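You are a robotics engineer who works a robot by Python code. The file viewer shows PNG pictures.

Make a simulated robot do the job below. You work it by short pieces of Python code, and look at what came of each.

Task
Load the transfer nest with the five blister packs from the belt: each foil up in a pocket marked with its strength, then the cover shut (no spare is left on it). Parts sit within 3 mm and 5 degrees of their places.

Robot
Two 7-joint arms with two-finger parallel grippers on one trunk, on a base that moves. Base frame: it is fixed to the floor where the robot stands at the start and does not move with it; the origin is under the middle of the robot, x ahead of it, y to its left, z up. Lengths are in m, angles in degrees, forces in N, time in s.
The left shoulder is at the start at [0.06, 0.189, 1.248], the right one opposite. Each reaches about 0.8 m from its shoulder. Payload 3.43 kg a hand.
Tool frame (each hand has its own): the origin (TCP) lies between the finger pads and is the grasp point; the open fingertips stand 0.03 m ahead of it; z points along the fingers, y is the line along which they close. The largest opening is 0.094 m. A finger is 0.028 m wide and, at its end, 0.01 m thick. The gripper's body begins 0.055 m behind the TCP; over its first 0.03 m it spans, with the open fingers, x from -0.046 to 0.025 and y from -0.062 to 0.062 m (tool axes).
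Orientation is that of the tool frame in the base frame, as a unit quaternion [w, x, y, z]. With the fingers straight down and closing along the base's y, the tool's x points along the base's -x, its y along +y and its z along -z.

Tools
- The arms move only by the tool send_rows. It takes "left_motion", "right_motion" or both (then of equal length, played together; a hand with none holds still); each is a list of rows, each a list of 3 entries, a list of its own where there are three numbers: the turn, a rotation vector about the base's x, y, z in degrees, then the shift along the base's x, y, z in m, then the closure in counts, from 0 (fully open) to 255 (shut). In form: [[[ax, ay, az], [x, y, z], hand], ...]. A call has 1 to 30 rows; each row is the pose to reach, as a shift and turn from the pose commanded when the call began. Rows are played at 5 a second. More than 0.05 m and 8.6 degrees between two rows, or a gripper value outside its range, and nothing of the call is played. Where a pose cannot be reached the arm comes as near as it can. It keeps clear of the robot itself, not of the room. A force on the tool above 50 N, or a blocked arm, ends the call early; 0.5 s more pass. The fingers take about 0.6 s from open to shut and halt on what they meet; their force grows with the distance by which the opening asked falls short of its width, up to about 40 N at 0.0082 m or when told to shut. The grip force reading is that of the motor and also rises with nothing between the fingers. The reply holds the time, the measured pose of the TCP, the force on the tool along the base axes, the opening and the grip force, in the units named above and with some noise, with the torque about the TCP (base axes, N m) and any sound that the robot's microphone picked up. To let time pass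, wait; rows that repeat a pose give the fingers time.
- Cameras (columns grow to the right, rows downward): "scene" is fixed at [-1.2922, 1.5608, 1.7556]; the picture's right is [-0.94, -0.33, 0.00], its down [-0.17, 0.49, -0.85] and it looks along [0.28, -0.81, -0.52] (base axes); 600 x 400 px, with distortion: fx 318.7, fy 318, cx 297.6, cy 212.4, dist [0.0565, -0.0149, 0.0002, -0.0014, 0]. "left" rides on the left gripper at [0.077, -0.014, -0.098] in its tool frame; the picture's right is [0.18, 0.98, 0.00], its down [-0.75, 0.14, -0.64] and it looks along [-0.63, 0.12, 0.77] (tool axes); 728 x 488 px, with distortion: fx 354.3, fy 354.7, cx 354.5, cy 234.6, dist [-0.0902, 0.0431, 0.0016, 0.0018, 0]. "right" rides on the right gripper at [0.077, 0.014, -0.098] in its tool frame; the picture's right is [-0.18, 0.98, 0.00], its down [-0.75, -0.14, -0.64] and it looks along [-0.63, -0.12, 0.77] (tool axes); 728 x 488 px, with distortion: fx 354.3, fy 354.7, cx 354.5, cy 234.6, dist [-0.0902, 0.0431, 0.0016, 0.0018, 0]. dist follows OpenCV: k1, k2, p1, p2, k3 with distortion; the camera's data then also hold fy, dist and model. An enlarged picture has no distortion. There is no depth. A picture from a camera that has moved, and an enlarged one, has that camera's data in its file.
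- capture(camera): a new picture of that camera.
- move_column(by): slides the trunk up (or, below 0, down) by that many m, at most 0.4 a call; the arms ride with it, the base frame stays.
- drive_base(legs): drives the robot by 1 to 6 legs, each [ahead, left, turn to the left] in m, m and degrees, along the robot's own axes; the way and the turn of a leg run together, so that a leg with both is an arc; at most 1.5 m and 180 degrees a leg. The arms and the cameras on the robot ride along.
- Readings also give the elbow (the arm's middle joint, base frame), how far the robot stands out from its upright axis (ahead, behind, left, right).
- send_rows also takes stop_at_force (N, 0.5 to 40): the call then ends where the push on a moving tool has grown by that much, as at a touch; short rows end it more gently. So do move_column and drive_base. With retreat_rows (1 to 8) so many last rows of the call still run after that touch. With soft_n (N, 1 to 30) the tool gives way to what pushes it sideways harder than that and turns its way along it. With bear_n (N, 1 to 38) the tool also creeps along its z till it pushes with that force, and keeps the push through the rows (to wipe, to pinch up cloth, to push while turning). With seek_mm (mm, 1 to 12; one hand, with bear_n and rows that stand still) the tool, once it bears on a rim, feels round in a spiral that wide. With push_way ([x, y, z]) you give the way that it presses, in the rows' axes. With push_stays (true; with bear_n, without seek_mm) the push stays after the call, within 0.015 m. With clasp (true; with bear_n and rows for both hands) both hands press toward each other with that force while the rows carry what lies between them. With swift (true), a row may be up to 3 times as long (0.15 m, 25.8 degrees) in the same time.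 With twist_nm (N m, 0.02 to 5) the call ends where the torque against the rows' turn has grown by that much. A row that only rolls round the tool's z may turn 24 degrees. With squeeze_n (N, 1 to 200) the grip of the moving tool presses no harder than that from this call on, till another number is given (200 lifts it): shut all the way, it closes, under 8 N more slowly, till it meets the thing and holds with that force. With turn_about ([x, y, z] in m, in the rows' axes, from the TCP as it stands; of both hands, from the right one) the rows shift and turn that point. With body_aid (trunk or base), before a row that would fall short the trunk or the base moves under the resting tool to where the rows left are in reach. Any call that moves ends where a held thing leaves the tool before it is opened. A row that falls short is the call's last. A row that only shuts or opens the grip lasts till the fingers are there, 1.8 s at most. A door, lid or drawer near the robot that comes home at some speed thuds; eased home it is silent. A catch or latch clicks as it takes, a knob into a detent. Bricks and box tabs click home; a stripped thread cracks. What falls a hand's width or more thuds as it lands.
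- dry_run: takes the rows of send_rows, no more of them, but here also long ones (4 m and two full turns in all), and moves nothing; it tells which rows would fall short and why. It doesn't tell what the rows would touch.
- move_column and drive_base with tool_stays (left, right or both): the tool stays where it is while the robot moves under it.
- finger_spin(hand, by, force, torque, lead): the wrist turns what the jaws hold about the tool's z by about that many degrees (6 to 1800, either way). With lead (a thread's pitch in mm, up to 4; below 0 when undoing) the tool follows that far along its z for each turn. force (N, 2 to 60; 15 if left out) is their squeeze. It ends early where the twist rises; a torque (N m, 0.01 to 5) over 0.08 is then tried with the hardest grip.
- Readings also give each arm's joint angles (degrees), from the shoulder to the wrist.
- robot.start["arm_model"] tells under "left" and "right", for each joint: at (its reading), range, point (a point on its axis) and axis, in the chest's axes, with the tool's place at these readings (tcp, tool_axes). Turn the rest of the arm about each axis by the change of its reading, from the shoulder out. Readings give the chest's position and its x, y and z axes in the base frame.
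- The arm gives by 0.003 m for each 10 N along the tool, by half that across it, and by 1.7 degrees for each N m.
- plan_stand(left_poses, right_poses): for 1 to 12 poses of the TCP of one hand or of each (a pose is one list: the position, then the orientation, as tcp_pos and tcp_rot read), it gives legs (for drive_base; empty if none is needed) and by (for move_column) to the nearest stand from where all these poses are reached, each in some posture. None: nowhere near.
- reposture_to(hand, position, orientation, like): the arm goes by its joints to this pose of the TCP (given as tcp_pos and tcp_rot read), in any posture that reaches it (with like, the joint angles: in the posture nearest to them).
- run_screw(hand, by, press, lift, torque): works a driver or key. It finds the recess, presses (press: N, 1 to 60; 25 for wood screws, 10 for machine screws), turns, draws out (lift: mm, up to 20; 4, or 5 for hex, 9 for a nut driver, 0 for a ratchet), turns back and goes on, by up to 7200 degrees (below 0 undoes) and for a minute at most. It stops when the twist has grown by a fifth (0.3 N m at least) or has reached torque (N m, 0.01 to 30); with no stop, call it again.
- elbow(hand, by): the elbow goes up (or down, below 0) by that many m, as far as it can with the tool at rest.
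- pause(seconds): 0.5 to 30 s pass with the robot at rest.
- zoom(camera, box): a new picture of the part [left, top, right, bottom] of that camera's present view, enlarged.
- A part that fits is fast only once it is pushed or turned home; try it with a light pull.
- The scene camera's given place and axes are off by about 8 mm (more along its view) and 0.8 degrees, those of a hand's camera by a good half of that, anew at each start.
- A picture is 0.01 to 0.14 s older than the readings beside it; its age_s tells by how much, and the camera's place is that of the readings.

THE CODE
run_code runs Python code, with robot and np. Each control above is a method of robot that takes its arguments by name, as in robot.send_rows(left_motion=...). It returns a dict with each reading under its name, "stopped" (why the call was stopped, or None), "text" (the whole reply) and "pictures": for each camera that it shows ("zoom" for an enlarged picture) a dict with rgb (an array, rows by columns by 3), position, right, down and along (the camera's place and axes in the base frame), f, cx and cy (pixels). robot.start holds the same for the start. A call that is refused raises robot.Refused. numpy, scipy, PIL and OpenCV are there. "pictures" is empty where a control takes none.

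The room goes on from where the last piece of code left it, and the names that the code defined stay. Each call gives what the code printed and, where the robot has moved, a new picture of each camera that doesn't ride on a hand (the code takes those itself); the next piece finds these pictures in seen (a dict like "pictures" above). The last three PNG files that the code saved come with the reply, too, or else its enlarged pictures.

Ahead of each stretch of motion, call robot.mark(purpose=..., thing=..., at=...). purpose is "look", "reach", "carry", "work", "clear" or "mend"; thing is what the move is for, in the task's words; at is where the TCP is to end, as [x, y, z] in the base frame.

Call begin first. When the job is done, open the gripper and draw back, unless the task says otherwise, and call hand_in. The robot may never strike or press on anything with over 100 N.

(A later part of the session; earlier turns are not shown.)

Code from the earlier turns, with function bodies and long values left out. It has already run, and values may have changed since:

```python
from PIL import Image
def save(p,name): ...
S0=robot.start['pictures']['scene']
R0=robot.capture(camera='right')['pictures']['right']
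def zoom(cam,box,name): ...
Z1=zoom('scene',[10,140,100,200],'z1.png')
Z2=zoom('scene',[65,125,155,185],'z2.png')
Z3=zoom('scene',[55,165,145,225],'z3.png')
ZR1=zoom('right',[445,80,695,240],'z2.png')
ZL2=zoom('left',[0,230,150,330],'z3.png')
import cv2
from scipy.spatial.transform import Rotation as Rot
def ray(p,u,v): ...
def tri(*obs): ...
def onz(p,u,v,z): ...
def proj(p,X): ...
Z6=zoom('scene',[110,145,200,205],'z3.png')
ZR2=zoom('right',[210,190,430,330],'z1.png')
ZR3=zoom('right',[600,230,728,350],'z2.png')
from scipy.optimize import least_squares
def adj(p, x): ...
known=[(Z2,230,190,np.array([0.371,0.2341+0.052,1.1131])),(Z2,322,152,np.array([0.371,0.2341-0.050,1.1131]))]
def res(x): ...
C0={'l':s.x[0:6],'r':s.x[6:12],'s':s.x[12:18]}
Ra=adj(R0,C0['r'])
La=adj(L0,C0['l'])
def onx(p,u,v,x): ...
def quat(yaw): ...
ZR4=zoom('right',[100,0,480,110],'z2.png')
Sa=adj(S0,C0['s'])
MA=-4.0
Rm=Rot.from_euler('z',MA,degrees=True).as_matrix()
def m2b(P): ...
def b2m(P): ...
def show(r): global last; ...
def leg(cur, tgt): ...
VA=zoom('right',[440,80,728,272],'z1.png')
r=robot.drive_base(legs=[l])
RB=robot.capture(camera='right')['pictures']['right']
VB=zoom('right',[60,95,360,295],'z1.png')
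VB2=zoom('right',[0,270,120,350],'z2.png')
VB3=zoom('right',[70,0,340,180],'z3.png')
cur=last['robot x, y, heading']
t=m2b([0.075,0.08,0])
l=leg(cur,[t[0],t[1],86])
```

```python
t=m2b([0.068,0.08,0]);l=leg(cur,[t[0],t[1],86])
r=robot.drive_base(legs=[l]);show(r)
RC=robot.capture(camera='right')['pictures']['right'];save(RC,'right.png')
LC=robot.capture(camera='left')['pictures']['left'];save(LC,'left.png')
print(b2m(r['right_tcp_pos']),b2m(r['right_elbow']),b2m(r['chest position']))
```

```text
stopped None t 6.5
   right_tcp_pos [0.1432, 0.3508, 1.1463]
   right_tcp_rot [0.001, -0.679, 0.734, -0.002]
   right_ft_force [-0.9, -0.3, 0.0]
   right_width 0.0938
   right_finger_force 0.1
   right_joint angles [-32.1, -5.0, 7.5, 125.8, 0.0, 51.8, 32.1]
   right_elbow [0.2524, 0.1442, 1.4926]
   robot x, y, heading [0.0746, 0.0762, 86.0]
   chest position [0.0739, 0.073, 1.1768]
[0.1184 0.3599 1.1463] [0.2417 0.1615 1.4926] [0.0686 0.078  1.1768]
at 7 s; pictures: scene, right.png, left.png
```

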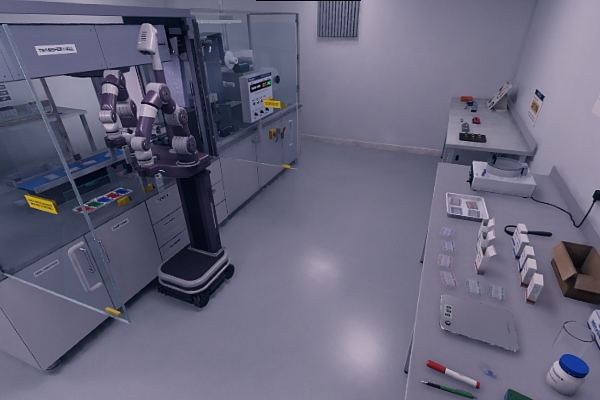

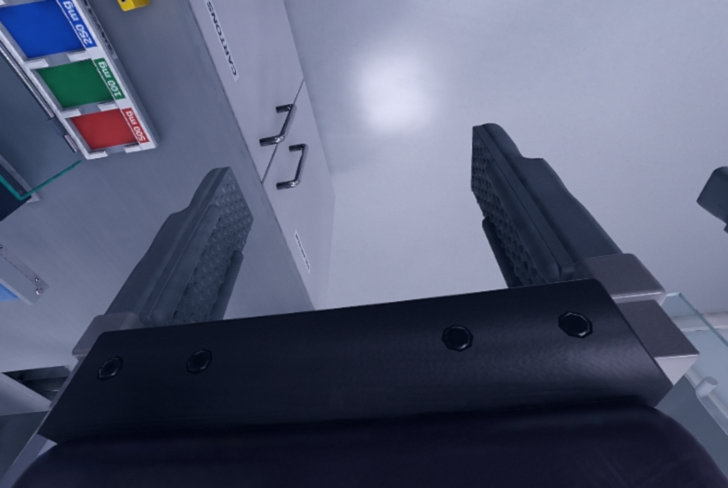

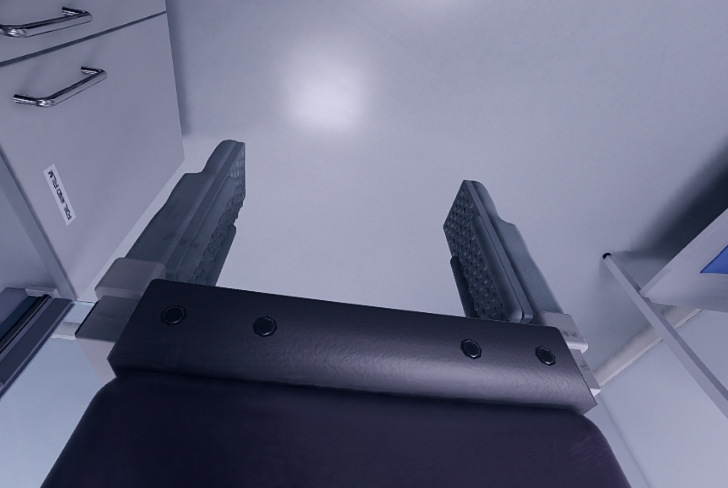

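```python
VC=zoom('right',[0,0,240,210],'z1.png')
for n,p,cs in [('p1',Z1,[(222,245),(279,224),(328,242),(268,263)]),('p2',Z1,[(345,209),(428,178),(462,187),(380,219)]),('p3',Z1,[(453,155),(541,131),(560,144),(470,169)]),('p4',Z2,[(260,210),(281,183),(332,180),(312,207)]),('p5',Z2,[(354,167),(420,144),(448,152),(383,177)])]:
    P=np.array([b2m(onz(adj(p,C0['s']),u,v,.943)) for u,v in cs])
    e1=(P[1]-P[0]+P[2]-P[3])/2;e2=(P[2]-P[1]+P[3]-P[0])/2
    print(n,P.mean(0),[(round(np.linalg.norm(e),3),round(np.degrees(np.arctan2(e[1],e[0])))) for e in (e1,e2)])
Rdown=Rot.from_quat([0,1,0,0])
def Rtool(yaw,pitch=0):  # machine-frame yaw; pitch about the tool's closing axis (positive: fingertips toward machine -X at yaw 0)
    return Rot.from_euler('z',yaw+MA,degrees=True)*Rot.from_euler('y',pitch,degrees=True)*Rdown
def q2R(q): return Rot.from_quat([q[1],q[2],q[3],q[0]])
cmd={'p':np.array(last['right_tcp_pos']),'R':q2R(last['right_tcp_rot']),'g':0}
def w2g(w): return int(np.clip(round(255*(1-w/0.094)),0,255))
from scipy.interpolate import PchipInterpolator
from scipy.spatial.transform import Slerp
def path(wps,v=0.04,w=7.5,ease=True,nmin=1):
    # wps: list of (P machine, Rot, grip counts); returns list of base-frame poses
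    P=[cmd['p']]+[m2b(a[0]) for a in wps];R=[cmd['R']]+[a[1] for a in wps];G=[cmd['g']]+[a[2] for a in wps]
    T=[0]
    for i in range(1,len(P)): T.append(T[-1]+max(np.linalg.norm(P[i]-P[i-1])/v,np.degrees((R[i]*R[i-1].inv()).magnitude())/w,0.05))
    f=PchipInterpolator(T,np.array(P));sl=Slerp(T,Rot.concatenate(R))
    n=max(nmin,int(np.ceil(T[-1])))
    while True:
        u=np.arange(n+1)/n
        if ease and n>=4:
            st=np.ones(n);st[0]=.55;st[-1]=.45;u=np.r_[0,np.cumsum(st)]/st.sum()
        ts=np.clip(u*T[-1],0,T[-1]);Ps=f(ts);Rs=sl(ts);Gs=np.interp(ts,T,G)
        if np.linalg.norm(np.diff(Ps,axis=0),axis=1).max()<min(0.049,v*1.25) and np.degrees((Rs[1:]*Rs[:-1].inv()).magnitude()).max()<8.5: break
        n+=1
    return [(Ps[i],Rs[i],int(round(Gs[i]))) for i in range(1,n+1)]
def rows(poses):
    return [[[float(a) for a in np.degrees((R*cmd['R'].inv()).as_rotvec())],[float(a) for a in (P-cmd['p'])],int(g)] for P,R,g in poses]
def state(r):
    R=Rot.from_matrix(Rm.T)*q2R(r['right_tcp_rot'])*Rdown.inv()
    print('stop',r['stopped'],'t',r['clock'],'M',b2m(r['right_tcp_pos']),'ypr',R.as_euler('ZYX',degrees=True).round(2),'err mm',(b2m(np.array(r['right_tcp_pos'])-cmd['p'])*1000).round(1))
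    print('   F',r['right_ft_force'],'T',r['right_wrist_torque'],'w',r['right_width'],'gf',r['right_finger_force'],'q',r['right_joint angles'],'elbow',b2m(r['right_elbow']),'chest',r['chest position'][2])
    known_=('clock','left_','right_','trunk','robot x','stands','chest')
    ex=[l for l in r['text'].split('\n') if not l.startswith(known_)]
    if ex: print('   ',ex)
def run(poses,**kw):
    global last
    r=robot.send_rows(right_motion=rows(poses),**kw);last=r
    cmd.update(p=np.array(poses[-1][0]),R=poses[-1][1],g=poses[-1][2])
    state(r)
    if r['stopped']: cmd.update(p=np.array(r['right_tcp_pos']))
    return r
def dry(poses): print(len(poses),robot.dry_run(right_motion=rows(poses))['text'])
dry(path([([0.28,0.40,1.05],Rtool(55),0),([0.48,0.38,1.02],Rtool(0),0),([0.70,0.409,1.02],Rtool(0),0),([0.70,0.409,.966],Rtool(0),0)]))
dry(path([([0.28,0.40,1.05],Rtool(55),0),([0.48,0.3,1.02],Rtool(0),0),([0.70,-0.13,1.02],Rtool(-80),0),([0.70,-0.13,.966],Rtool(-80),0)],v=.048,w=8.4))
```

```text
p1 [0.7034 0.4082 0.943 ] [(np.float64(0.052), -95), (np.float64(0.082), 173)]
p2 [0.6904 0.2896 0.943 ] [(np.float64(0.083), -92), (np.float64(0.054), 177)]
p3 [0.7104 0.1648 0.943 ] [(np.float64(0.085), -107), (np.float64(0.054), 160)]
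p4 [ 0.7163 -0.0044  0.943 ] [(np.float64(0.085), -54), (np.float64(0.053), -148)]
p5 [ 0.6998 -0.1305  0.943 ] [(np.float64(0.087), -93), (np.float64(0.056), 170)]
22 right hand would fall short: row 20 (row 20: joint 6 at its end (1 is at the shoulder); short by 0.009 m and 0.0 degrees; another posture of the arm reaches the last pose; with body_aid the robot looks for a place from which the rows are in reach)
Traceback (most recent call last):
  File "code13", line 48, in <module>
    dry(path([([0.28,0.40,1.05],Rtool(55),0),([0.48,0.3,1.02],Rtool(0),0),([0.70,-0.13,1.02],Rtool(-80),0),([0.70,-0.13,.966],Rtool(-80),0)],v=.048,w=8.4))
    ~~~^^^^^^^^^^^^^^^^^^^^^^^^^^^^^^^^^^^^^^^^^^^^^^^^^^^^^^^^^^^^^^^^^^^^^^^^^^^^^^^^^^^^^^^^^^^^^^^^^^^^^^^^^^^^^^^^^^^^^^^^^^^^^^^^^^^^^^^^^^^^^^^^^^^^
  File "code13", line 46, in dry
    def dry(poses): print(len(poses),robot.dry_run(right_motion=rows(poses))['text'])
                                     ~~~~~~~~~~~~~^^^^^^^^^^^^^^^^^^^^^^^^^^
Refused: the rows must be a list of 1 to 30 entries
at 7 s; pictures: scene, z1.png
```

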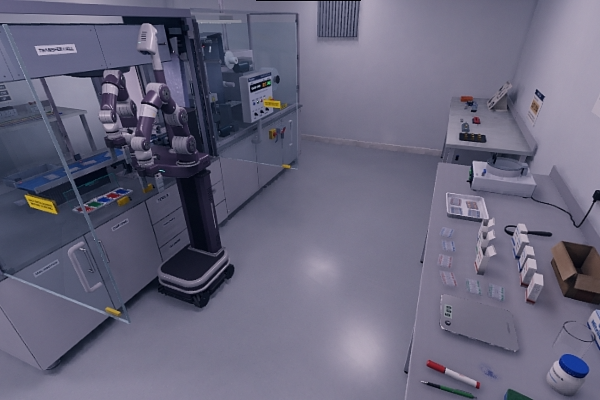

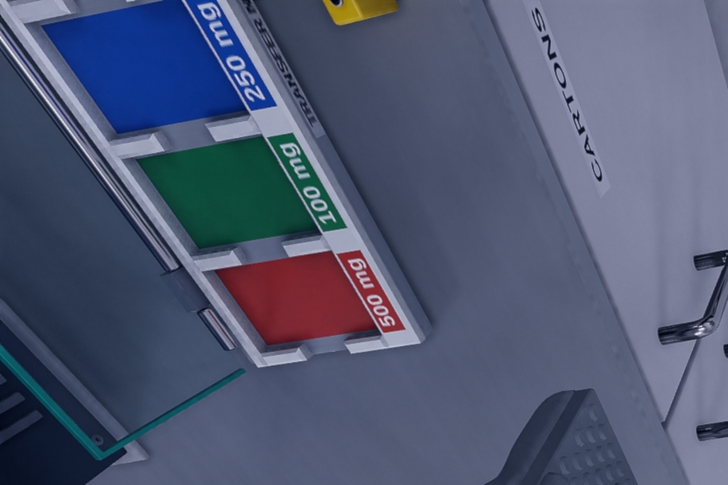

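```python
robot.mark(purpose='reach',thing='250 mg blister pack at the left end of the belt',at=list(m2b([0.703,0.408,0.968])))
r=run(path([([0.26,0.39,1.03],Rtool(55),0),([0.49,0.37,0.995],Rtool(0),0)]))
RD=robot.capture(camera='right')['pictures']['right'];save(RD,'right.png')
print(proj(RD,[m2b([.43,.123,.77]),m2b([.555,.45,.77])]))
```

```text
stop None t 9.9 M [0.4916 0.3698 0.9952] ypr [-0.01  0.    0.11] err mm [ 1.6 -0.2  0.2]
   F [-0.6, -0.3, 0.1] T [0.0, 0.0, 0.0] w 0.0938 gf 0.2 q [44.9, 18.6, 20.9, 114.5, 0.2, 25.9, 44.4] elbow [0.3807 0.2636 1.4304] chest 1.178
    ["right joints allow a turn about the tool's z of: [120.0, -210.0]"]
[[ 58.6442  50.4934]
 [449.4999 117.5213]]
at 10 s; pictures: scene, right.png
```

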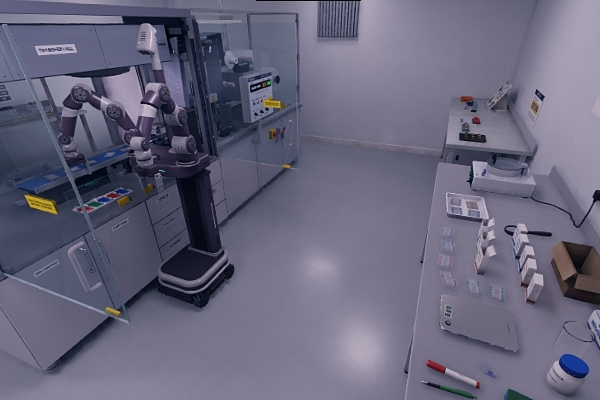

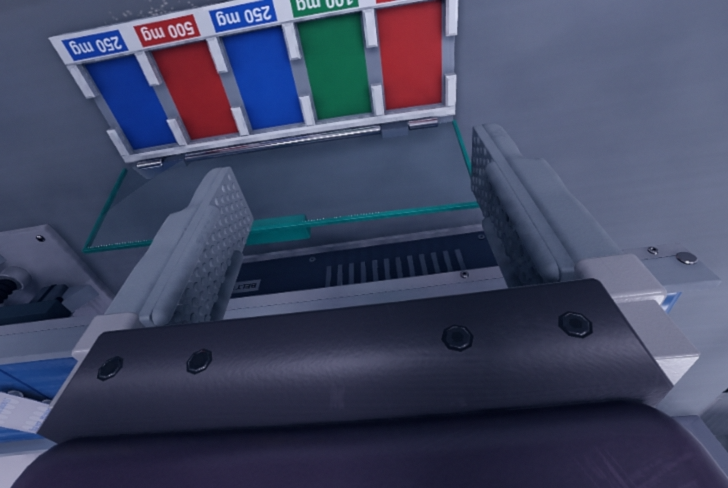

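```python
VD1=zoom('right',[40,0,280,170],'z1.png')
VD2=zoom('right',[240,0,480,160],'z2.png')
VD3=zoom('right',[0,150,330,300],'z3.png')
VD4=robot.zoom(camera='right',box=[0,340,120,460])['pictures']['zoom']
for z in (RD,VD1,VD2): print({k:v for k,v in z.items() if k!='rgb'})
```

```text
{'position': array([0.4397, 0.3547, 1.0934]), 'right': array([0.251 , 0.9679, 0.0018]), 'down': array([ 0.7419, -0.1937,  0.642 ]), 'along': array([ 0.6217, -0.1598, -0.7667]), 'f': 354.3, 'cx': 354.5, 'cy': 234.6, 'fy': 354.7, 'dist': array([-0.0902,  0.0431,  0.0016,  0.0018,  0.    ]), 'model': 'radial', 'age_s': 0.042}
{'position': array([0.4397, 0.3547, 1.0934]), 'right': array([0.251 , 0.9679, 0.0018]), 'down': array([ 0.7419, -0.1937,  0.642 ]), 'along': array([ 0.6217, -0.1598, -0.7667]), 'f': 945.0, 'cx': 907.5, 'cy': 659.0, 'age_s': 0.042}
{'position': array([0.4397, 0.3547, 1.0934]), 'right': array([0.251 , 0.9679, 0.0018]), 'down': array([ 0.7419, -0.1937,  0.642 ]), 'along': array([ 0.6217, -0.1598, -0.7667]), 'f': 1011.1, 'cx': 349.1, 'cy': 698.8, 'age_s': 0.042}
at 10 s; pictures: z1.png, z2.png, z3.png
```

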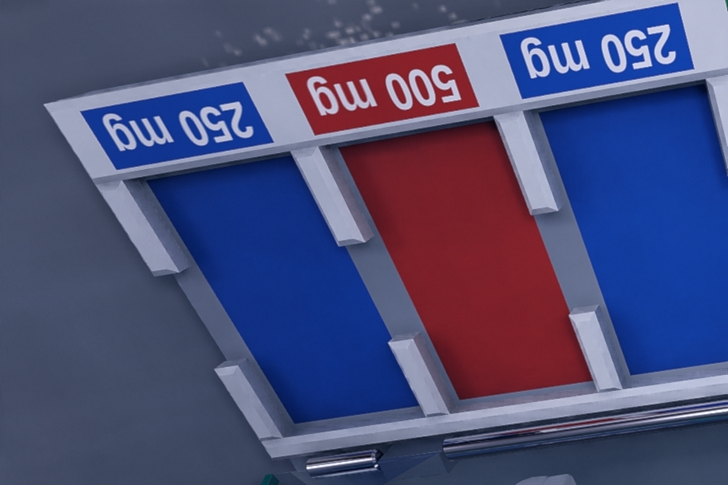

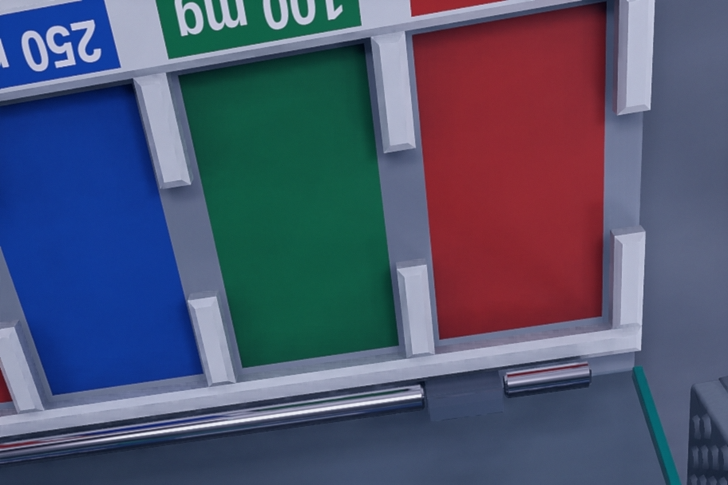

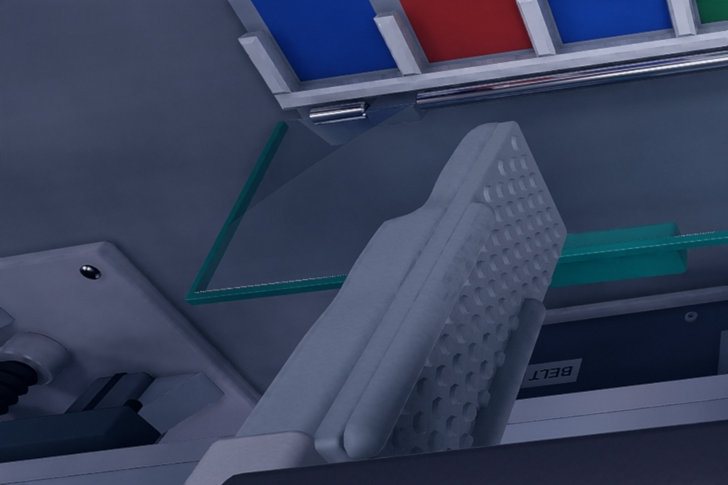

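```python
from scipy.ndimage import map_coordinates,gaussian_filter1d
def refine_quad(img,Q,hw=3,t0=.12,t1=.88):
    Q=np.array(Q,float);Ls=[]
    for i in range(4):
        a,b=Q[i],Q[(i+1)%4];d=(b-a)/np.linalg.norm(b-a);n=np.array([-d[1],d[0]])
        if n@((a+b)/2-Q.mean(0))<0:n=-n
        pts=[];ss=np.arange(-hw,hw+.01,.1)
        for t in np.linspace(t0,t1,25):
            c=a+(b-a)*t;P=c+ss[:,None]*n
            pr=map_coordinates(img,[P[:,1],P[:,0]],order=1,mode='nearest');g=gaussian_filter1d(pr,6,order=1,mode='nearest')
            pts.append(c+ss[np.argmax(g)]*n)
        vx,vy,x0,y0=cv2.fitLine(np.array(pts,np.float32),cv2.DIST_L1,0,.01,.01).ravel()
        Ls.append(np.cross([x0,y0,1],[x0+vx,y0+vy,1]))
    out=[np.cross(Ls[i-1],Ls[i]) for i in range(4)]
    return np.array([o[:2]/o[2] for o in out])
lab={'0':[(ZR1,0,[(72,112),(167,105),(162,133),(69,140)]),(ZR1,1,[(192,103),(288,96),(281,124),(186,131)]),(ZR1,2,[(313,94),(411,87),(401,115),(305,122)]),(ZR1,3,[(436,85),(535,78),(523,106),(426,113)]),(ZR1,4,[(560,76),(660,68),(646,97),(547,105)])],
'A':[(VA,1,[(222,125),(315,118),(307,145),(213,152)]),(VA,2,[(340,117),(435,110),(424,137),(330,144)]),(VA,3,[(460,108),(556,101),(543,128),(448,135)]),(VA,4,[(581,100),(679,93),(663,120),(567,127)])],
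'B':[(VB,0,[(250,64),(329,124),(317,141),(238,82)]),(VB,3,[(516,265),(571,308),(558,321),(502,279)]),(VB,4,[(585,319),(637,358),(622,370),(571,332)])],
'C':[(VC,3,[(292,133),(347,229),(323,232),(267,138)]),(VC,4,[(360,250),(405,330),(382,333),(336,253)])],
'D':[(VD1,0,[(80,111),(243,82),(274,142),(116,170)]),(VD1,1,[(285,74),(456,43),(479,106),(314,135)]),(VD1,2,[(499,35),(678,2),(694,69),(522,99)])]}
LAB=[]
def addlab(v,p,i,Q):
    Q2=refine_quad(p['rgb'].astype(float)@[.3,.59,.11],Q);LAB.append((v,p,i,Q2));return np.abs(Q2-Q).max()
for v in lab: print(v,[round(addlab(v,*a),1) for a in lab[v]])
PTS={'sc1':[('0',ZR2,484,98),('D',VD3,90,271)],
'y1':[('0',ZR4,578,196),('B',VB3,70,66)],'y2':[('0',ZR4,644,188),('B',VB3,185,156),('A',VA,20,40)],
'y3':[('A',VA,323,6),('B',VB,443,112)],
'c3':[('0',ZR1,67,431),('A',VA,101,441),('B',VB,30,293),('D',VD3,186,302)],
'c1':[('0',ZR1,679,394),('A',VA,695,407),('C',VC,99,460)],
'n1':[('0',ZR1,50,101),('B',VB,240,42),('D',VD1,44,104)],
'n2':[('0',ZR1,683,59),('A',VA,700,83),('B',VB,651,360),('C',VC,421,343)],
'f0d':[('B',VB,181,166),('D',VD1,294,423),('0',ZR1,47,271)],
'f4c':[('B',VB,551,414),('D',VD2,602,316),('0',ZR1,562,236),('A',VA,571,248),('C',VC,267,345)],
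'f3d':[('D',VD2,242,368),('0',ZR1,369,250),('A',VA,389,260)],
'f3c':[('D',VD2,399,346),('C',VC,198,249)],
'f2c':[('D',VD2,203,373),('C',VC,117,134)],
'sa':[('0',ZR3,673,40),('D',RD,653,250)],
}
PTS['sb']=[('0',ZR3,498,53),('D',RD,464,275)];del PTS['sa']
def BA(verbose=True,intr=True):
    global HE,INT,NEST,VW,XP
    views=sorted({a[0] for a in LAB}|{o[0] for n in PTS for o in PTS[n]});names=list(PTS)
    X0=np.array([tri(*[o[1:] for o in PTS[n]])[0] for n in names])
    nv=len(views)
    def cam(x,v,p):
        j=views.index(v);q=adj(p,x[:6]+x[16+6*j:22+6*j]);q['f']=p['f']*(1+x[6]);q['fy']=p.get('fy',p['f'])*(1+x[6]);q['cx']=p['cx']+x[7]*p['f'];q['cy']=p['cy']+x[8]*p['f'];return q
    def res(x,det=False):
        cx,cy,cz,an,pit,lw,lh=x[9:16];Rn=Rot.from_euler('z',an).as_matrix();X=x[16+6*nv:].reshape(-1,3);r=[]
        for v,p,i,Q in LAB:
            P=np.array([[-lh/2,-lw/2,0],[-lh/2,lw/2,0],[lh/2,lw/2,0],[lh/2,-lw/2,0]])+[0,(i-2)*pit,0]
            e=(proj(cam(x,v,p),P@Rn.T+[cx,cy,cz])-Q);r+=list(e.ravel()/.4)
            if det and np.abs(e).max()>.8: print('lab',v,i,np.abs(e).max())
        for k,n in enumerate(names):
            for v,p,u,w in PTS[n]:
                e=proj(cam(x,v,p),X[k])[0]-[u,w];r+=list(e/1.0)
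                if det and np.abs(e).max()>1.5: print(n,v,e)
        r+=list(x[:3]/.004)+list(x[3:6]/np.radians(.4))+list(x[6:9]/(.005 if intr else 1e-6))
        for j in range(nv): r+=list(x[16+6*j:19+6*j]/.0006)+list(x[19+6*j:22+6*j]/np.radians(.1))
        return np.array(r)
    x0=np.r_[np.zeros(9),.46,.255,.77,-.07,.062,.05,.016,np.zeros(6*nv),X0.ravel()]
    s=least_squares(res,x0,x_scale=.01,loss='soft_l1',f_scale=2);x=s.x
    sd=np.sqrt(np.diag(np.linalg.inv(s.jac.T@s.jac)))
    HE=x[:6];INT=x[6:9];NEST=x[9:16];VW={v:x[16+6*j:22+6*j] for j,v in enumerate(views)};XP=dict(zip(names,x[16+6*nv:].reshape(-1,3)))
    res(x,True);print('cost',s.cost,'n',len(s.fun))
    print('HE',HE[:3]*1000,np.degrees(HE[3:]),'sd',sd[:3]*1000,np.degrees(sd[3:6]),'INT',INT,sd[6:9])
    print('nest',b2m(NEST[:3]),np.degrees(NEST[3]),NEST[4:],'sd',sd[9:12]*1000)
    if verbose:
        for v in views: print(v,(VW[v][:3]*1000).round(1),np.degrees(VW[v][3:]).round(2))
        for n in names: print(n,b2m(XP[n]))
BA();BA(False,False)
```

```text
0 [np.float64(0.9), np.float64(0.9), np.float64(0.8), np.float64(1.0), np.float64(0.9)]
A [np.float64(2.4), np.float64(1.2), np.float64(1.0), np.float64(1.2)]
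B [np.float64(1.1), np.float64(1.5), np.float64(2.3)]
C [np.float64(1.5), np.float64(1.2)]
D [np.float64(0.8), np.float64(1.4), np.float64(0.8)]
n1 0 [-0.1606  3.2845]
n1 B [-2.4385  0.2943]
n1 D [ 0.6185 -2.7008]
cost 28.06699708365712 n 255
HE [1.1836 3.0502 2.4686] [-0.2626  0.138  -0.5031] sd [1.3163 3.106  3.5072] [0.1845 0.1071 0.1261] INT [-0.0013 -0.0005 -0.0014] [0.0033 0.0017 0.003 ]
nest [0.4432 0.2904 0.7781] -5.695320004871443 [0.065  0.0518 0.0158] sd [1.2313 1.1713 4.5888]
0 [ 0.2 -0.   0.2] [-0.02 -0.01  0.03]
A [-0.2  0.1 -0.3] [-0.    0.07  0.07]
B [0.2 0.1 0.2] [-0.03  0.02 -0.04]
C [-0.1  0.1 -0.4] [ 0.   -0.06 -0.05]
D [-0.2 -0.3  0.4] [ 0.04 -0.01 -0.04]
sc1 [ 0.6252 -0.0634  0.7663]
y1 [0.3681 0.0296 0.7934]
y2 [0.368  0.0797 0.7928]
y3 [0.367  0.2296 0.7934]
c3 [0.5721 0.1213 0.883 ]
c1 [0.5814 0.4518 0.8828]
n1 [0.4268 0.1234 0.7742]
n2 [0.437  0.458  0.7756]
f0d [0.5349 0.1325 0.7699]
f4c [0.5442 0.4433 0.7697]
f3d [0.5393 0.3273 0.7735]
f3c [0.5427 0.3784 0.7696]
f2c [0.5403 0.3136 0.7699]
sb [0.5964 0.4256 0.9344]
n1 0 [-0.1537  3.2851]
n1 B [-2.4654  0.2896]
n1 D [ 0.6201 -2.7037]
cost 28.250242832095253 n 255
HE [1.5066 2.6727 2.1674] [-0.3376  0.1588 -0.523 ] sd [0.815  2.8814 3.356 ] [0.1115 0.0975 0.1174] INT [-0. -0. -0.] [0. 0. 0.]
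nest [0.4431 0.2906 0.7775] -5.671890565919383 [0.065  0.0518 0.0158] sd [1.1187 1.0701 4.395 ]
at 10 s; pictures: none, as the robot has not moved
```

```python
del PTS['sb'],PTS['n1'];BA(False,False)
def cal(p,v=None): return adj(p,HE+(VW[v] if v in VW else 0))
save(VD4,'z1.png')
VD5=zoom('right',[420,215,728,330],'z2.png')
for a in [(498,53),(673,40)]:
    for b in [(464,275),(653,250)]:
        X,e=tri((cal(ZR3,'0'),*a),(cal(RD,'D'),*b));print(a,b,b2m(X),e)
for z in (.93,.94,.95,.96):
    P=np.array([b2m(onz(cal(VB2,'B'),u,v,z)) for u,v in [(196,152),(62,217),(402,406)]]);print(z,P[:,:2].ravel(),np.linalg.norm(np.diff(P,axis=0),axis=1),proj(cal(VD4,'D'),P@Rm.T).ravel())
```

```text
cost 19.06753657567674 n 245
HE [1.4981 2.6361 2.1382] [-0.34    0.1582 -0.526 ] sd [0.8155 2.8787 3.3519] [0.1123 0.0978 0.1179] INT [-0. -0. -0.] [0. 0. 0.]
nest [0.4431 0.2906 0.7776] -5.667959461605802 [0.065  0.0517 0.0158] sd [1.1233 1.0727 4.3975]
(498, 53) (464, 275) [0.5961 0.426  0.934 ] [0. 0.]
(498, 53) (653, 250) [1.1082 1.0128 0.4514] [0.0171 0.0171]
(673, 40) (464, 275) [0.5388 0.4127 0.9877] [0.002 0.002]
(673, 40) (653, 250) [0.7559 0.6931 0.7828] [0.0048 0.0048]
0.93 [0.7064 0.139  0.7605 0.1222 0.7912 0.211 ] [0.0566 0.0939] [ 754.6824  164.6521  803.9624  264.2821 1152.2567  288.3142]
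0.94 [0.6873 0.1408 0.7397 0.1245 0.7694 0.2105] [0.0548 0.091 ] [ 698.9141  166.581   755.077   268.654  1113.5881  293.1954]
0.95 [0.6682 0.1426 0.7189 0.1268 0.7476 0.21  ] [0.053 0.088] [ 635.625   168.77    699.9363  273.5852 1070.0318  298.6936]
0.96 [0.6492 0.1444 0.6981 0.1292 0.7259 0.2095] [0.0512 0.085 ] [ 563.1837  171.2756  637.2575  279.1907 1020.5986  304.9337]
at 10 s; pictures: z1.png, z2.png
```

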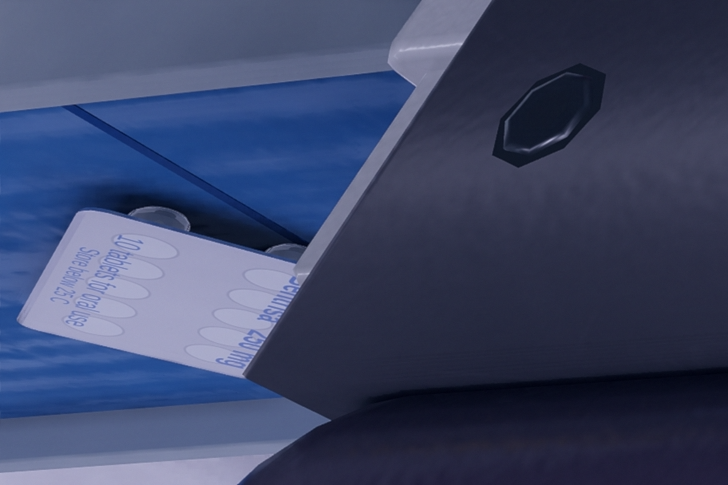

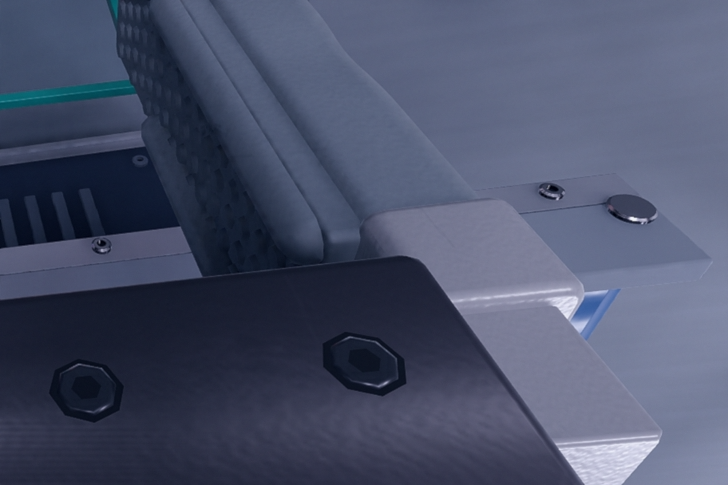

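```python
def xz(obs):
    A=[];b=[]
    for p,u,v in obs:
        o,d=ray(p,u,v);o=b2m(o);d=b2m(d);n=np.array([-d[2],d[0]]);n/=np.linalg.norm(n);A.append(n);b.append(n@o[[0,2]])
    x=np.linalg.lstsq(np.array(A),np.array(b),rcond=None)[0];return x,np.array(A)@x-b
print('rail top',xz([(cal(ZR2,'0'),400,333),(cal(VB2,'B'),400,130),(cal(VD4,'D'),200,91),(cal(VD5,'D'),600,290),(cal(ZR3,'0'),500,125)]))
print('belt far edge',xz([(cal(VB2,'B'),200,378),(cal(VD4,'D'),100,411),(cal(ZR3,'0'),560,353)]))
X,e=tri((cal(VD4,'D'),14,323),(ZL2,328,296));print('p4 corner',b2m(X),e)
# re-fit the scene camera on the right-camera landmarks
sp=[(Z3,378,54,XP['c3']),(Z3,66,187,XP['c1']),(Z6,161,211,XP['sc1']),(Z6,263,260,XP['y1']),(Z6,227,277,XP['y2'])]+known
def rs(x): return np.r_[np.concatenate([(proj(adj(p,x),P)[0]-[u,v])/(1.5 if k<5 else 4) for k,(p,u,v,P) in enumerate(sp)]),x[:3]/.007,x[3:]/np.radians(.8)]
s=least_squares(rs,np.zeros(6),x_scale=.01);CS=s.x;print(s.fun.round(1),CS[:3],np.degrees(CS[3:]))
for a,b in [((cal(VD4,'D'),14,323),(Z2,332,180)),((cal(VD4,'D'),80,206),(Z2,312,207)),((cal(VB2,'B'),196,152),(Z1,560,144)),((cal(VB2,'B'),402,406),(Z1,453,155)),((cal(ZR3,'0'),549,181),(Z1,268,263)),((cal(ZR3,'0'),606,361),(Z1,84,281)),((cal(VB2,'B'),207,401),(Z1,457,139))]:
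    X,e=tri(a,(adj(b[0],CS),*b[1:]));print(b2m(X),e)
```

```text
rail top (array([0.6089, 0.9591]), array([-0.0014, -0.0003, -0.0009,  0.0017,  0.0009]))
belt far edge (array([0.7581, 0.956 ]), array([ 0., -0., -0.]))
p4 corner [ 0.6924 -0.0312  0.9592] [0.002 0.002]
[-0.6 -1.3 -0.8  0.2  0.6  0.1  0.6 -0.7  0.5  1.3 -0.1  0.4 -0.1  0.4  0.1  0.3 -1.3  0.5 -0.9  0.8] [ 0.0009  0.0021 -0.0093] [ 0.4389 -0.7124  0.651 ]
[ 0.6985 -0.0383  0.9576] [0.0007 0.0007]
[0.6482 0.0302 0.9577] [0.0008 0.0008]
[0.6573 0.1436 0.9555] [0.0003 0.0003]
[0.7267 0.2094 0.9588] [0.0008 0.0008]
[0.6435 0.451  0.9578] [0.0009 0.0009]
[0.7667 0.5365 0.9564] [0.0006 0.0006]
[0.7702 0.1735 0.9554] [0. 0.]
at 10 s; pictures: none, as the robot has not moved
```

```python
PK={}
for n,p,cs in [('p1',Z1,[(222,245),(279,224),(328,242),(268,263)]),('p2',Z1,[(345,209),(428,178),(462,187),(380,219)]),('p3',Z1,[(453,155),(541,131),(560,144),(470,169)]),('p4',Z2,[(260,210),(281,183),(332,180),(312,207)]),('p5',Z2,[(354,167),(420,144),(448,152),(383,177)])]:
    P=np.array([b2m(onz(adj(p,CS),u,v,.9575)) for u,v in cs]);PK[n]=P.mean(0)
    e1=(P[1]-P[0]+P[2]-P[3])/2;e2=(P[2]-P[1]+P[3]-P[0])/2
    print(n,P.mean(0),[(float(round(np.linalg.norm(e),3)),round(np.degrees(np.arctan2(e[1],e[0])))) for e in (e1,e2)])
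FO1=robot.zoom(camera='right',box=[140,150,320,270])['pictures']['zoom'];FO2=robot.zoom(camera='right',box=[420,110,600,230])['pictures']['zoom']
P=PK['p1']
ps=path([([0.57,0.385,1.018],Rtool(-3),w2g(.085)),([P[0]-.005,P[1],1.018],Rtool(-6),w2g(.068))]);dry(ps)
r=run(ps)
RE=robot.capture(camera='right')['pictures']['right'];save(RE,'right.png')
```

```text
p1 [0.6845 0.4191 0.9575] [(0.052, -95), (0.083, 173)]
p2 [0.6706 0.3017 0.9575] [(0.082, -92), (0.054, 176)]
p3 [0.6898 0.1781 0.9575] [(0.084, -108), (0.054, 160)]
p4 [0.6944 0.0108 0.9575] [(0.084, -54), (0.053, -149)]
p5 [ 0.677  -0.1136  0.9575] [(0.086, -94), (0.056, 170)]
6 every row is in reach
stop None t 11.6 M [0.6803 0.4183 1.0208] ypr [-6.1   0.14  0.33] err mm [ 0.8 -0.8  2.8]
   F [-0.4, 1.1, 0.0] T [-0.01, 0.01, 0.0] w 0.0669 gf 0.0 q [56.3, 47.2, 5.8, 71.8, 0.4, 55.1, 39.2] elbow [0.4792 0.2792 1.3545] chest 1.178
    ["right joints allow a turn about the tool's z of: [130.0, -210.0]"]
at 12 s; pictures: scene, right.png
```

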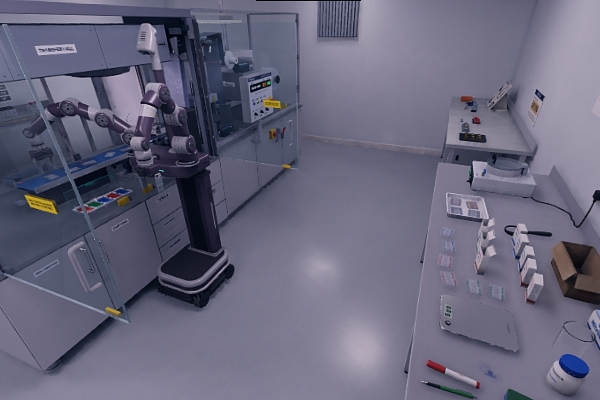

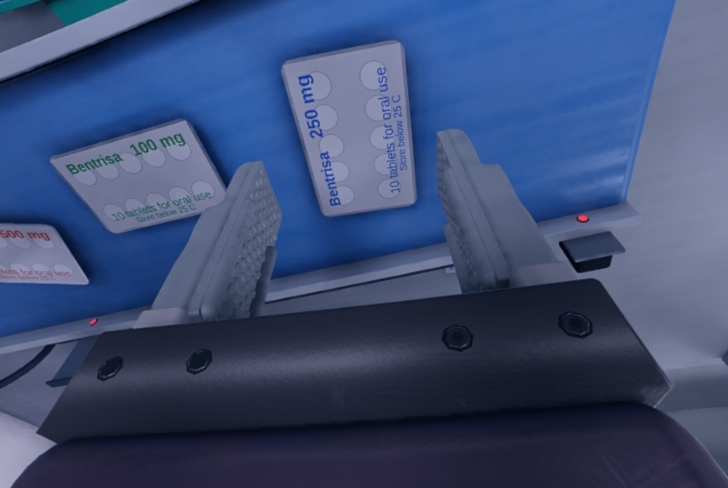

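```python
VE1=zoom('right',[200,25,500,225],'z1.png')
VE2=zoom('right',[0,105,260,340],'z2.png')
VE3=robot.zoom(camera='right',box=[520,180,660,280])['pictures']['zoom']
FE1=robot.zoom(camera='right',box=[170,145,350,265])['pictures']['zoom'];FE2=robot.zoom(camera='right',box=[385,115,565,235])['pictures']['zoom']
Image.fromarray(np.vstack([np.hstack([FO1['rgb'],FO2['rgb']]),np.hstack([FE1['rgb'],FE2['rgb']])])).save('z3.png')
rE=last
def led(p):
    a=p['rgb'].astype(int);m=(a[...,0]>200)&(a[...,1]<110);yy,xx=np.nonzero(m);return xx.mean(),yy.mean(),m.sum()
print(led(VE2),led(VE3),led(VB2),led(ZR3))
```

```text
(np.float64(245.8), np.float64(446.3090909090909), np.int64(55)) (np.float64(324.5046082949309), np.float64(187.1267281105991), np.int64(868)) (np.float64(206.97067448680352), np.float64(400.3841642228739), np.int64(341)) (np.float64(606.1153846153846), np.float64(360.84615384615387), np.int64(78))
at 12 s; pictures: z1.png, z2.png, z3.png
```

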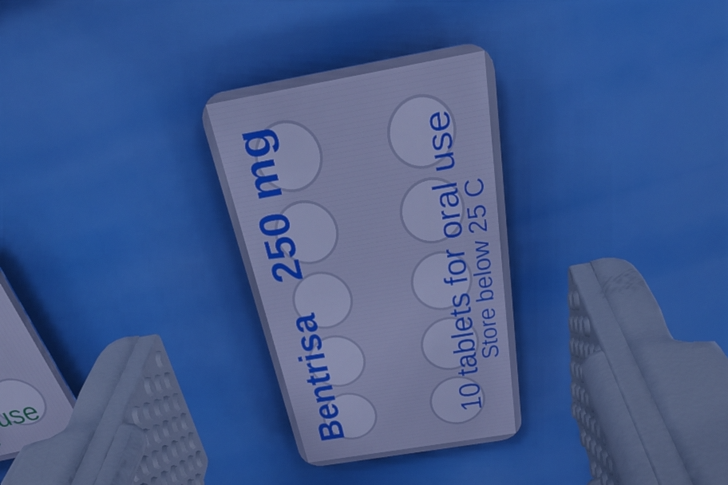

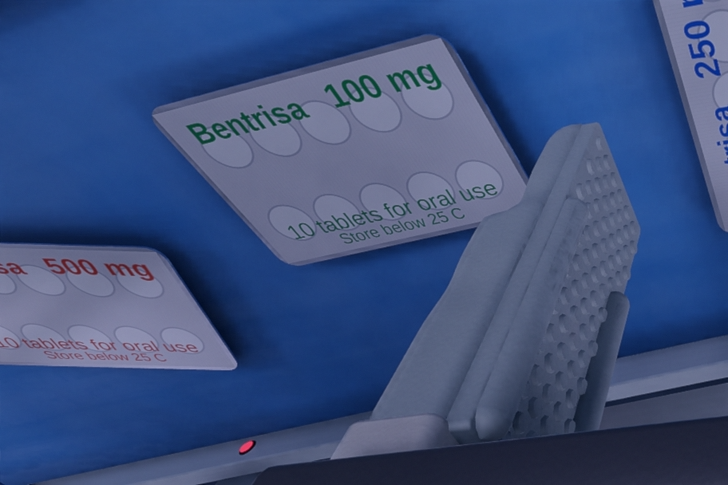

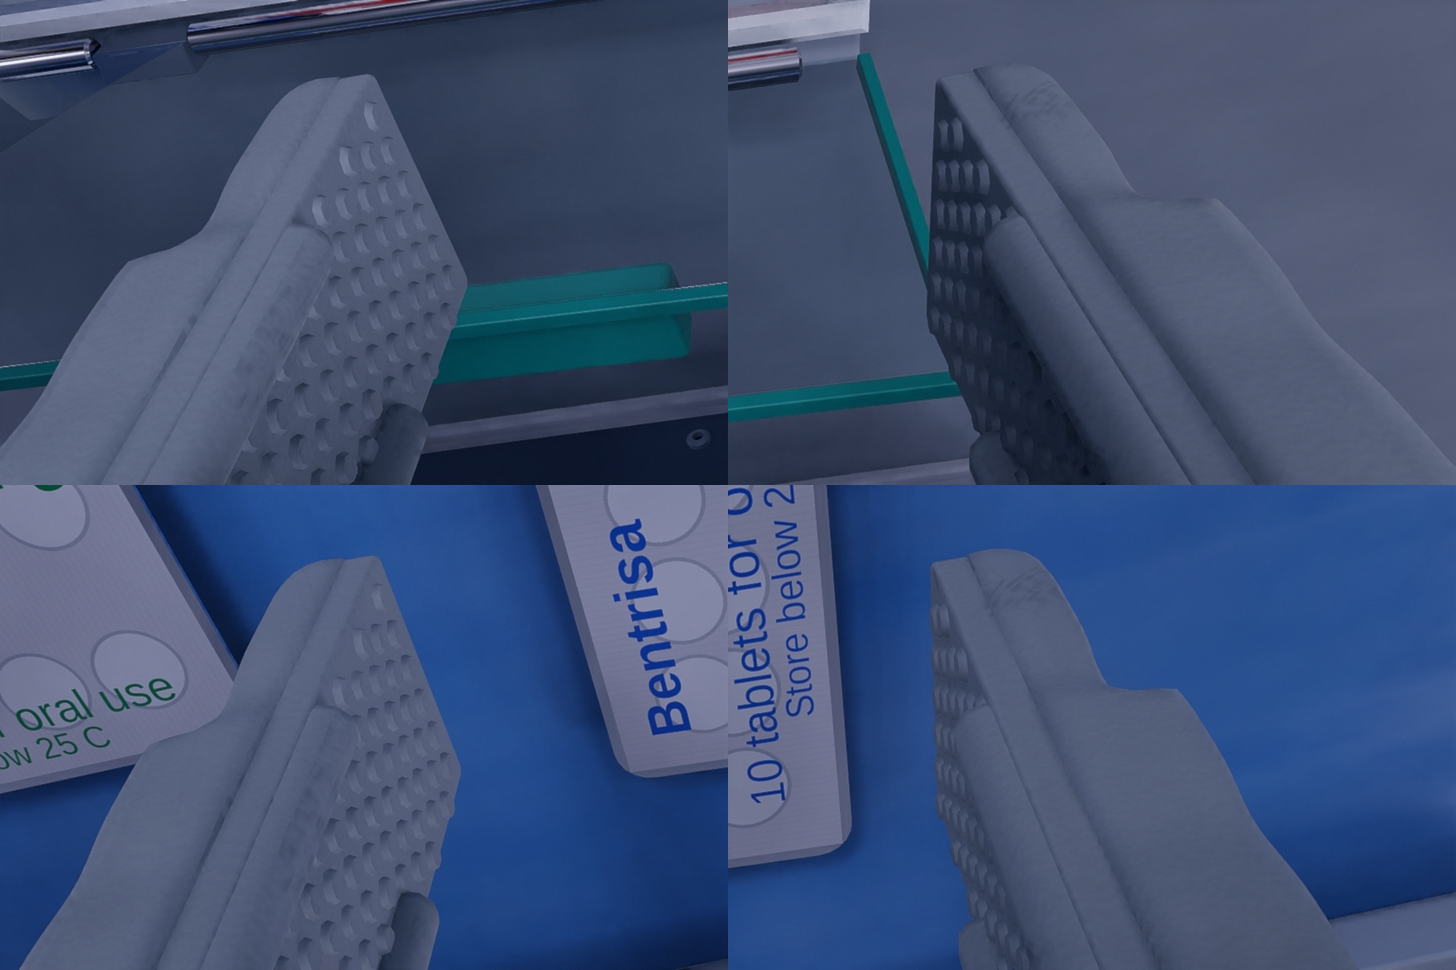

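```python
PTS['led1']=[('0',ZR3,606.1,360.8),('E',VE3,324.5,187.1)]
PTS['led2']=[('B',VB2,207,400.4),('E',VE2,245.8,446.3)]
PTS['p3circ']=[('B',VB2,389,366),('E',VE2,182,340)]
BA(False,False)
for n in ('led1','led2','p3circ'):print(n,b2m(XP[n]))
def totool(p,r):
    R=q2R(r['right_tcp_rot']).as_matrix();q=dict(p)
    q['position']=R.T@(p['position']-np.array(r['right_tcp_pos']))
    for k in('right','down','along'):q[k]=R.T@p[k]
    return q
print({k:v for k,v in totool(RE,rE).items() if k in('position','right','down','along')})
print({k:v for k,v in totool(R0,robot.start).items() if k in('position','right','down','along')})
def ony(p,u,v,y):
    o,d=ray(p,u,v);return o+d*(y-o[1])/d[1]
CT={k:totool(RE,rE)[k] for k in('position','right','down','along')}
def tcam(p): q=dict(p);q.update(CT);return adj(q,HE)
for p,u,v,y in [(FO1,373,75,-.0469),(FO2,209,78,.0469),(FE1,377,71,-.03345),(FE2,203,78,.03345),(FO1,467,283,-.0469),(FE1,461,285,-.03345)]:
    print(ony(tcam(p),u,v,y))
def rf(x): return np.concatenate([proj(tcam(p),[x[0],x[1]+y,x[2]])[0]-[u,v] for p,u,v,y in [(FO1,373,75,-.0469),(FO2,209,78,.0469),(FE1,377,71,-.03345),(FE2,203,78,.03345)]])
s=least_squares(rf,[.012,0,.03],x_scale=.01);print(s.x,s.fun)
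def packfit(p,Q,z,v=None,img=None,hw=5):
    if img is None: img=-p['rgb'][...,0].astype(float)
    Q2=refine_quad(img,Q,hw=hw);P=np.array([b2m(onz(cal(p,v),u,w,z)) for u,w in Q2])
    E=[P[(i+1)%4]-P[i] for i in range(4)]
    print('centre',P.mean(0),'edges',[(float(round(np.linalg.norm(e)*1000,1)),float(round(np.degrees(np.arctan2(e[1],e[0])),1))) for e in E]);return P
packfit(VE1,[(199,97),(493,41),(522,437),(303,468)],b2m(XP['p3circ'])[2],'E')
```

```text
cost 20.189757348982273 n 263
HE [1.5673 2.8087 2.2416] [-0.3177  0.1825 -0.5587] sd [0.767  2.8923 3.3718] [0.1103 0.0893 0.108 ] INT [ 0. -0. -0.] [0. 0. 0.]
nest [0.443  0.2909 0.777 ] -5.631030582433178 [0.065  0.0518 0.0158] sd [1.0737 0.9449 4.4066]
led1 [0.7671 0.5376 0.9549]
led2 [0.7712 0.1739 0.9542]
p3circ [0.7144 0.2019 0.9568]
{'position': array([ 0.0774,  0.0151, -0.0974]), 'right': array([-0.1843,  0.9829,  0.0005]), 'down': array([-0.7537, -0.141 , -0.6419]), 'along': array([-0.6309, -0.1187,  0.7667])}
{'position': array([ 0.0769,  0.0143, -0.0972]), 'right': array([-0.1835,  0.983 , -0.0003]), 'down': array([-0.7541, -0.1409, -0.6414]), 'along': array([-0.6306, -0.1175,  0.7672])}
[ 0.0129 -0.0469  0.0288]
[0.0182 0.0469 0.0184]
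[ 0.0128 -0.0335  0.0291]
[0.021  0.0335 0.0126]
[-0.0146 -0.0469  0.0285]
[-0.015  -0.0335  0.0294]
[0.0149 0.0019 0.0249] [-1.7105 -1.687   1.1487  1.3216  1.6433 -1.4364 -1.1214  1.6042]
centre [0.683  0.4208 0.9568] edges [(54.0, 83.8), (86.0, -6.2), (54.1, -96.2), (86.0, 173.8)]
at 12 s; pictures: none, as the robot has not moved
```

```python
cs=[]
for k in range(4):
    rr=robot.capture(camera='right');q=totool(rr['pictures']['right'],rr) if 'right_tcp_pos' in rr else None
    print(rr['pictures']['right']['position'],rr.get('right_tcp_pos'),rr.get('clock'),None if q is None else q['position'])
print(rr.keys(),rE['right_tcp_pos'],rE['right_tcp_rot'])
CT=dict(position=np.array([.077,.0143,-.0977]),right=np.array([-.1837,.983,0]),down=np.array([-.754,-.1409,-.6416]),along=np.array([-.6307,-.1179,.767]))
fo=[(FO1,373,75,-.0469),(FO2,209,78,.0469),(FE1,377,71,-.03345),(FE2,203,78,.03345)]
def rf(x): return np.concatenate([proj(tcam(p),[x[0],x[1]+y+np.sign(y)*x[3],x[2]])[0]-[u,v] for p,u,v,y in fo])
s=least_squares(rf,[.012,0,.03,0],x_scale=.01);print(s.x,s.fun)
def n2b(P): return Rot.from_euler('z',NEST[3]).as_matrix()@np.array(P,float)+NEST[:3]
def b2n(P): return Rot.from_euler('z',NEST[3]).as_matrix().T@(np.array(P,float)-NEST[:3])
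def ortho(p,z,x0,x1,y0,y1,s=5000):
    xs=np.arange(x0,x1,1/s);ys=np.arange(y0,y1,1/s);Y,X=np.meshgrid(ys,xs)
    P=np.stack([X,Y,np.full_like(X,z)],-1).reshape(-1,3)@Rot.from_euler('z',NEST[3]).as_matrix().T+NEST[:3]
    uv=proj(p,P).reshape(*X.shape,2).astype(np.float32)
    return cv2.remap(p['rgb'],uv[...,0],uv[...,1],cv2.INTER_CUBIC)
Image.fromarray(ortho(cal(VD2,'D'),0,-.02,.14,0,.18)).save('z1.png')
for n in ['f0d','f4c','f3d','f3c','f2c','c1','c3']: print(n,b2n(XP[n]))
```

```text
[0.6344 0.3976 1.1185] None None None
[0.6344 0.3976 1.1185] None None None
[0.6344 0.3976 1.1185] None None None
[0.6344 0.3976 1.1185] None None None
dict_keys(['stopped', 'text', 'taken', 'pictures']) [0.7078, 0.3698, 1.0208] [-0.001, 0.088, 0.996, 0.003]
[0.0134 0.0009 0.0271 0.0008] [-0.7343 -2.0062 -0.0767  1.6762  0.1802 -1.3182  0.586   1.4352]
f0d [ 0.0964 -0.1552 -0.0083]
f4c [ 0.0966  0.156  -0.0086]
f3d [ 0.0951  0.0398 -0.0047]
f3c [ 0.097   0.091  -0.0086]
f2c [ 0.0965  0.0261 -0.0083]
c1 [0.1333 0.1654 0.1049]
c3 [ 0.1339 -0.1653  0.105 ]
at 12 s; pictures: z1.png
```

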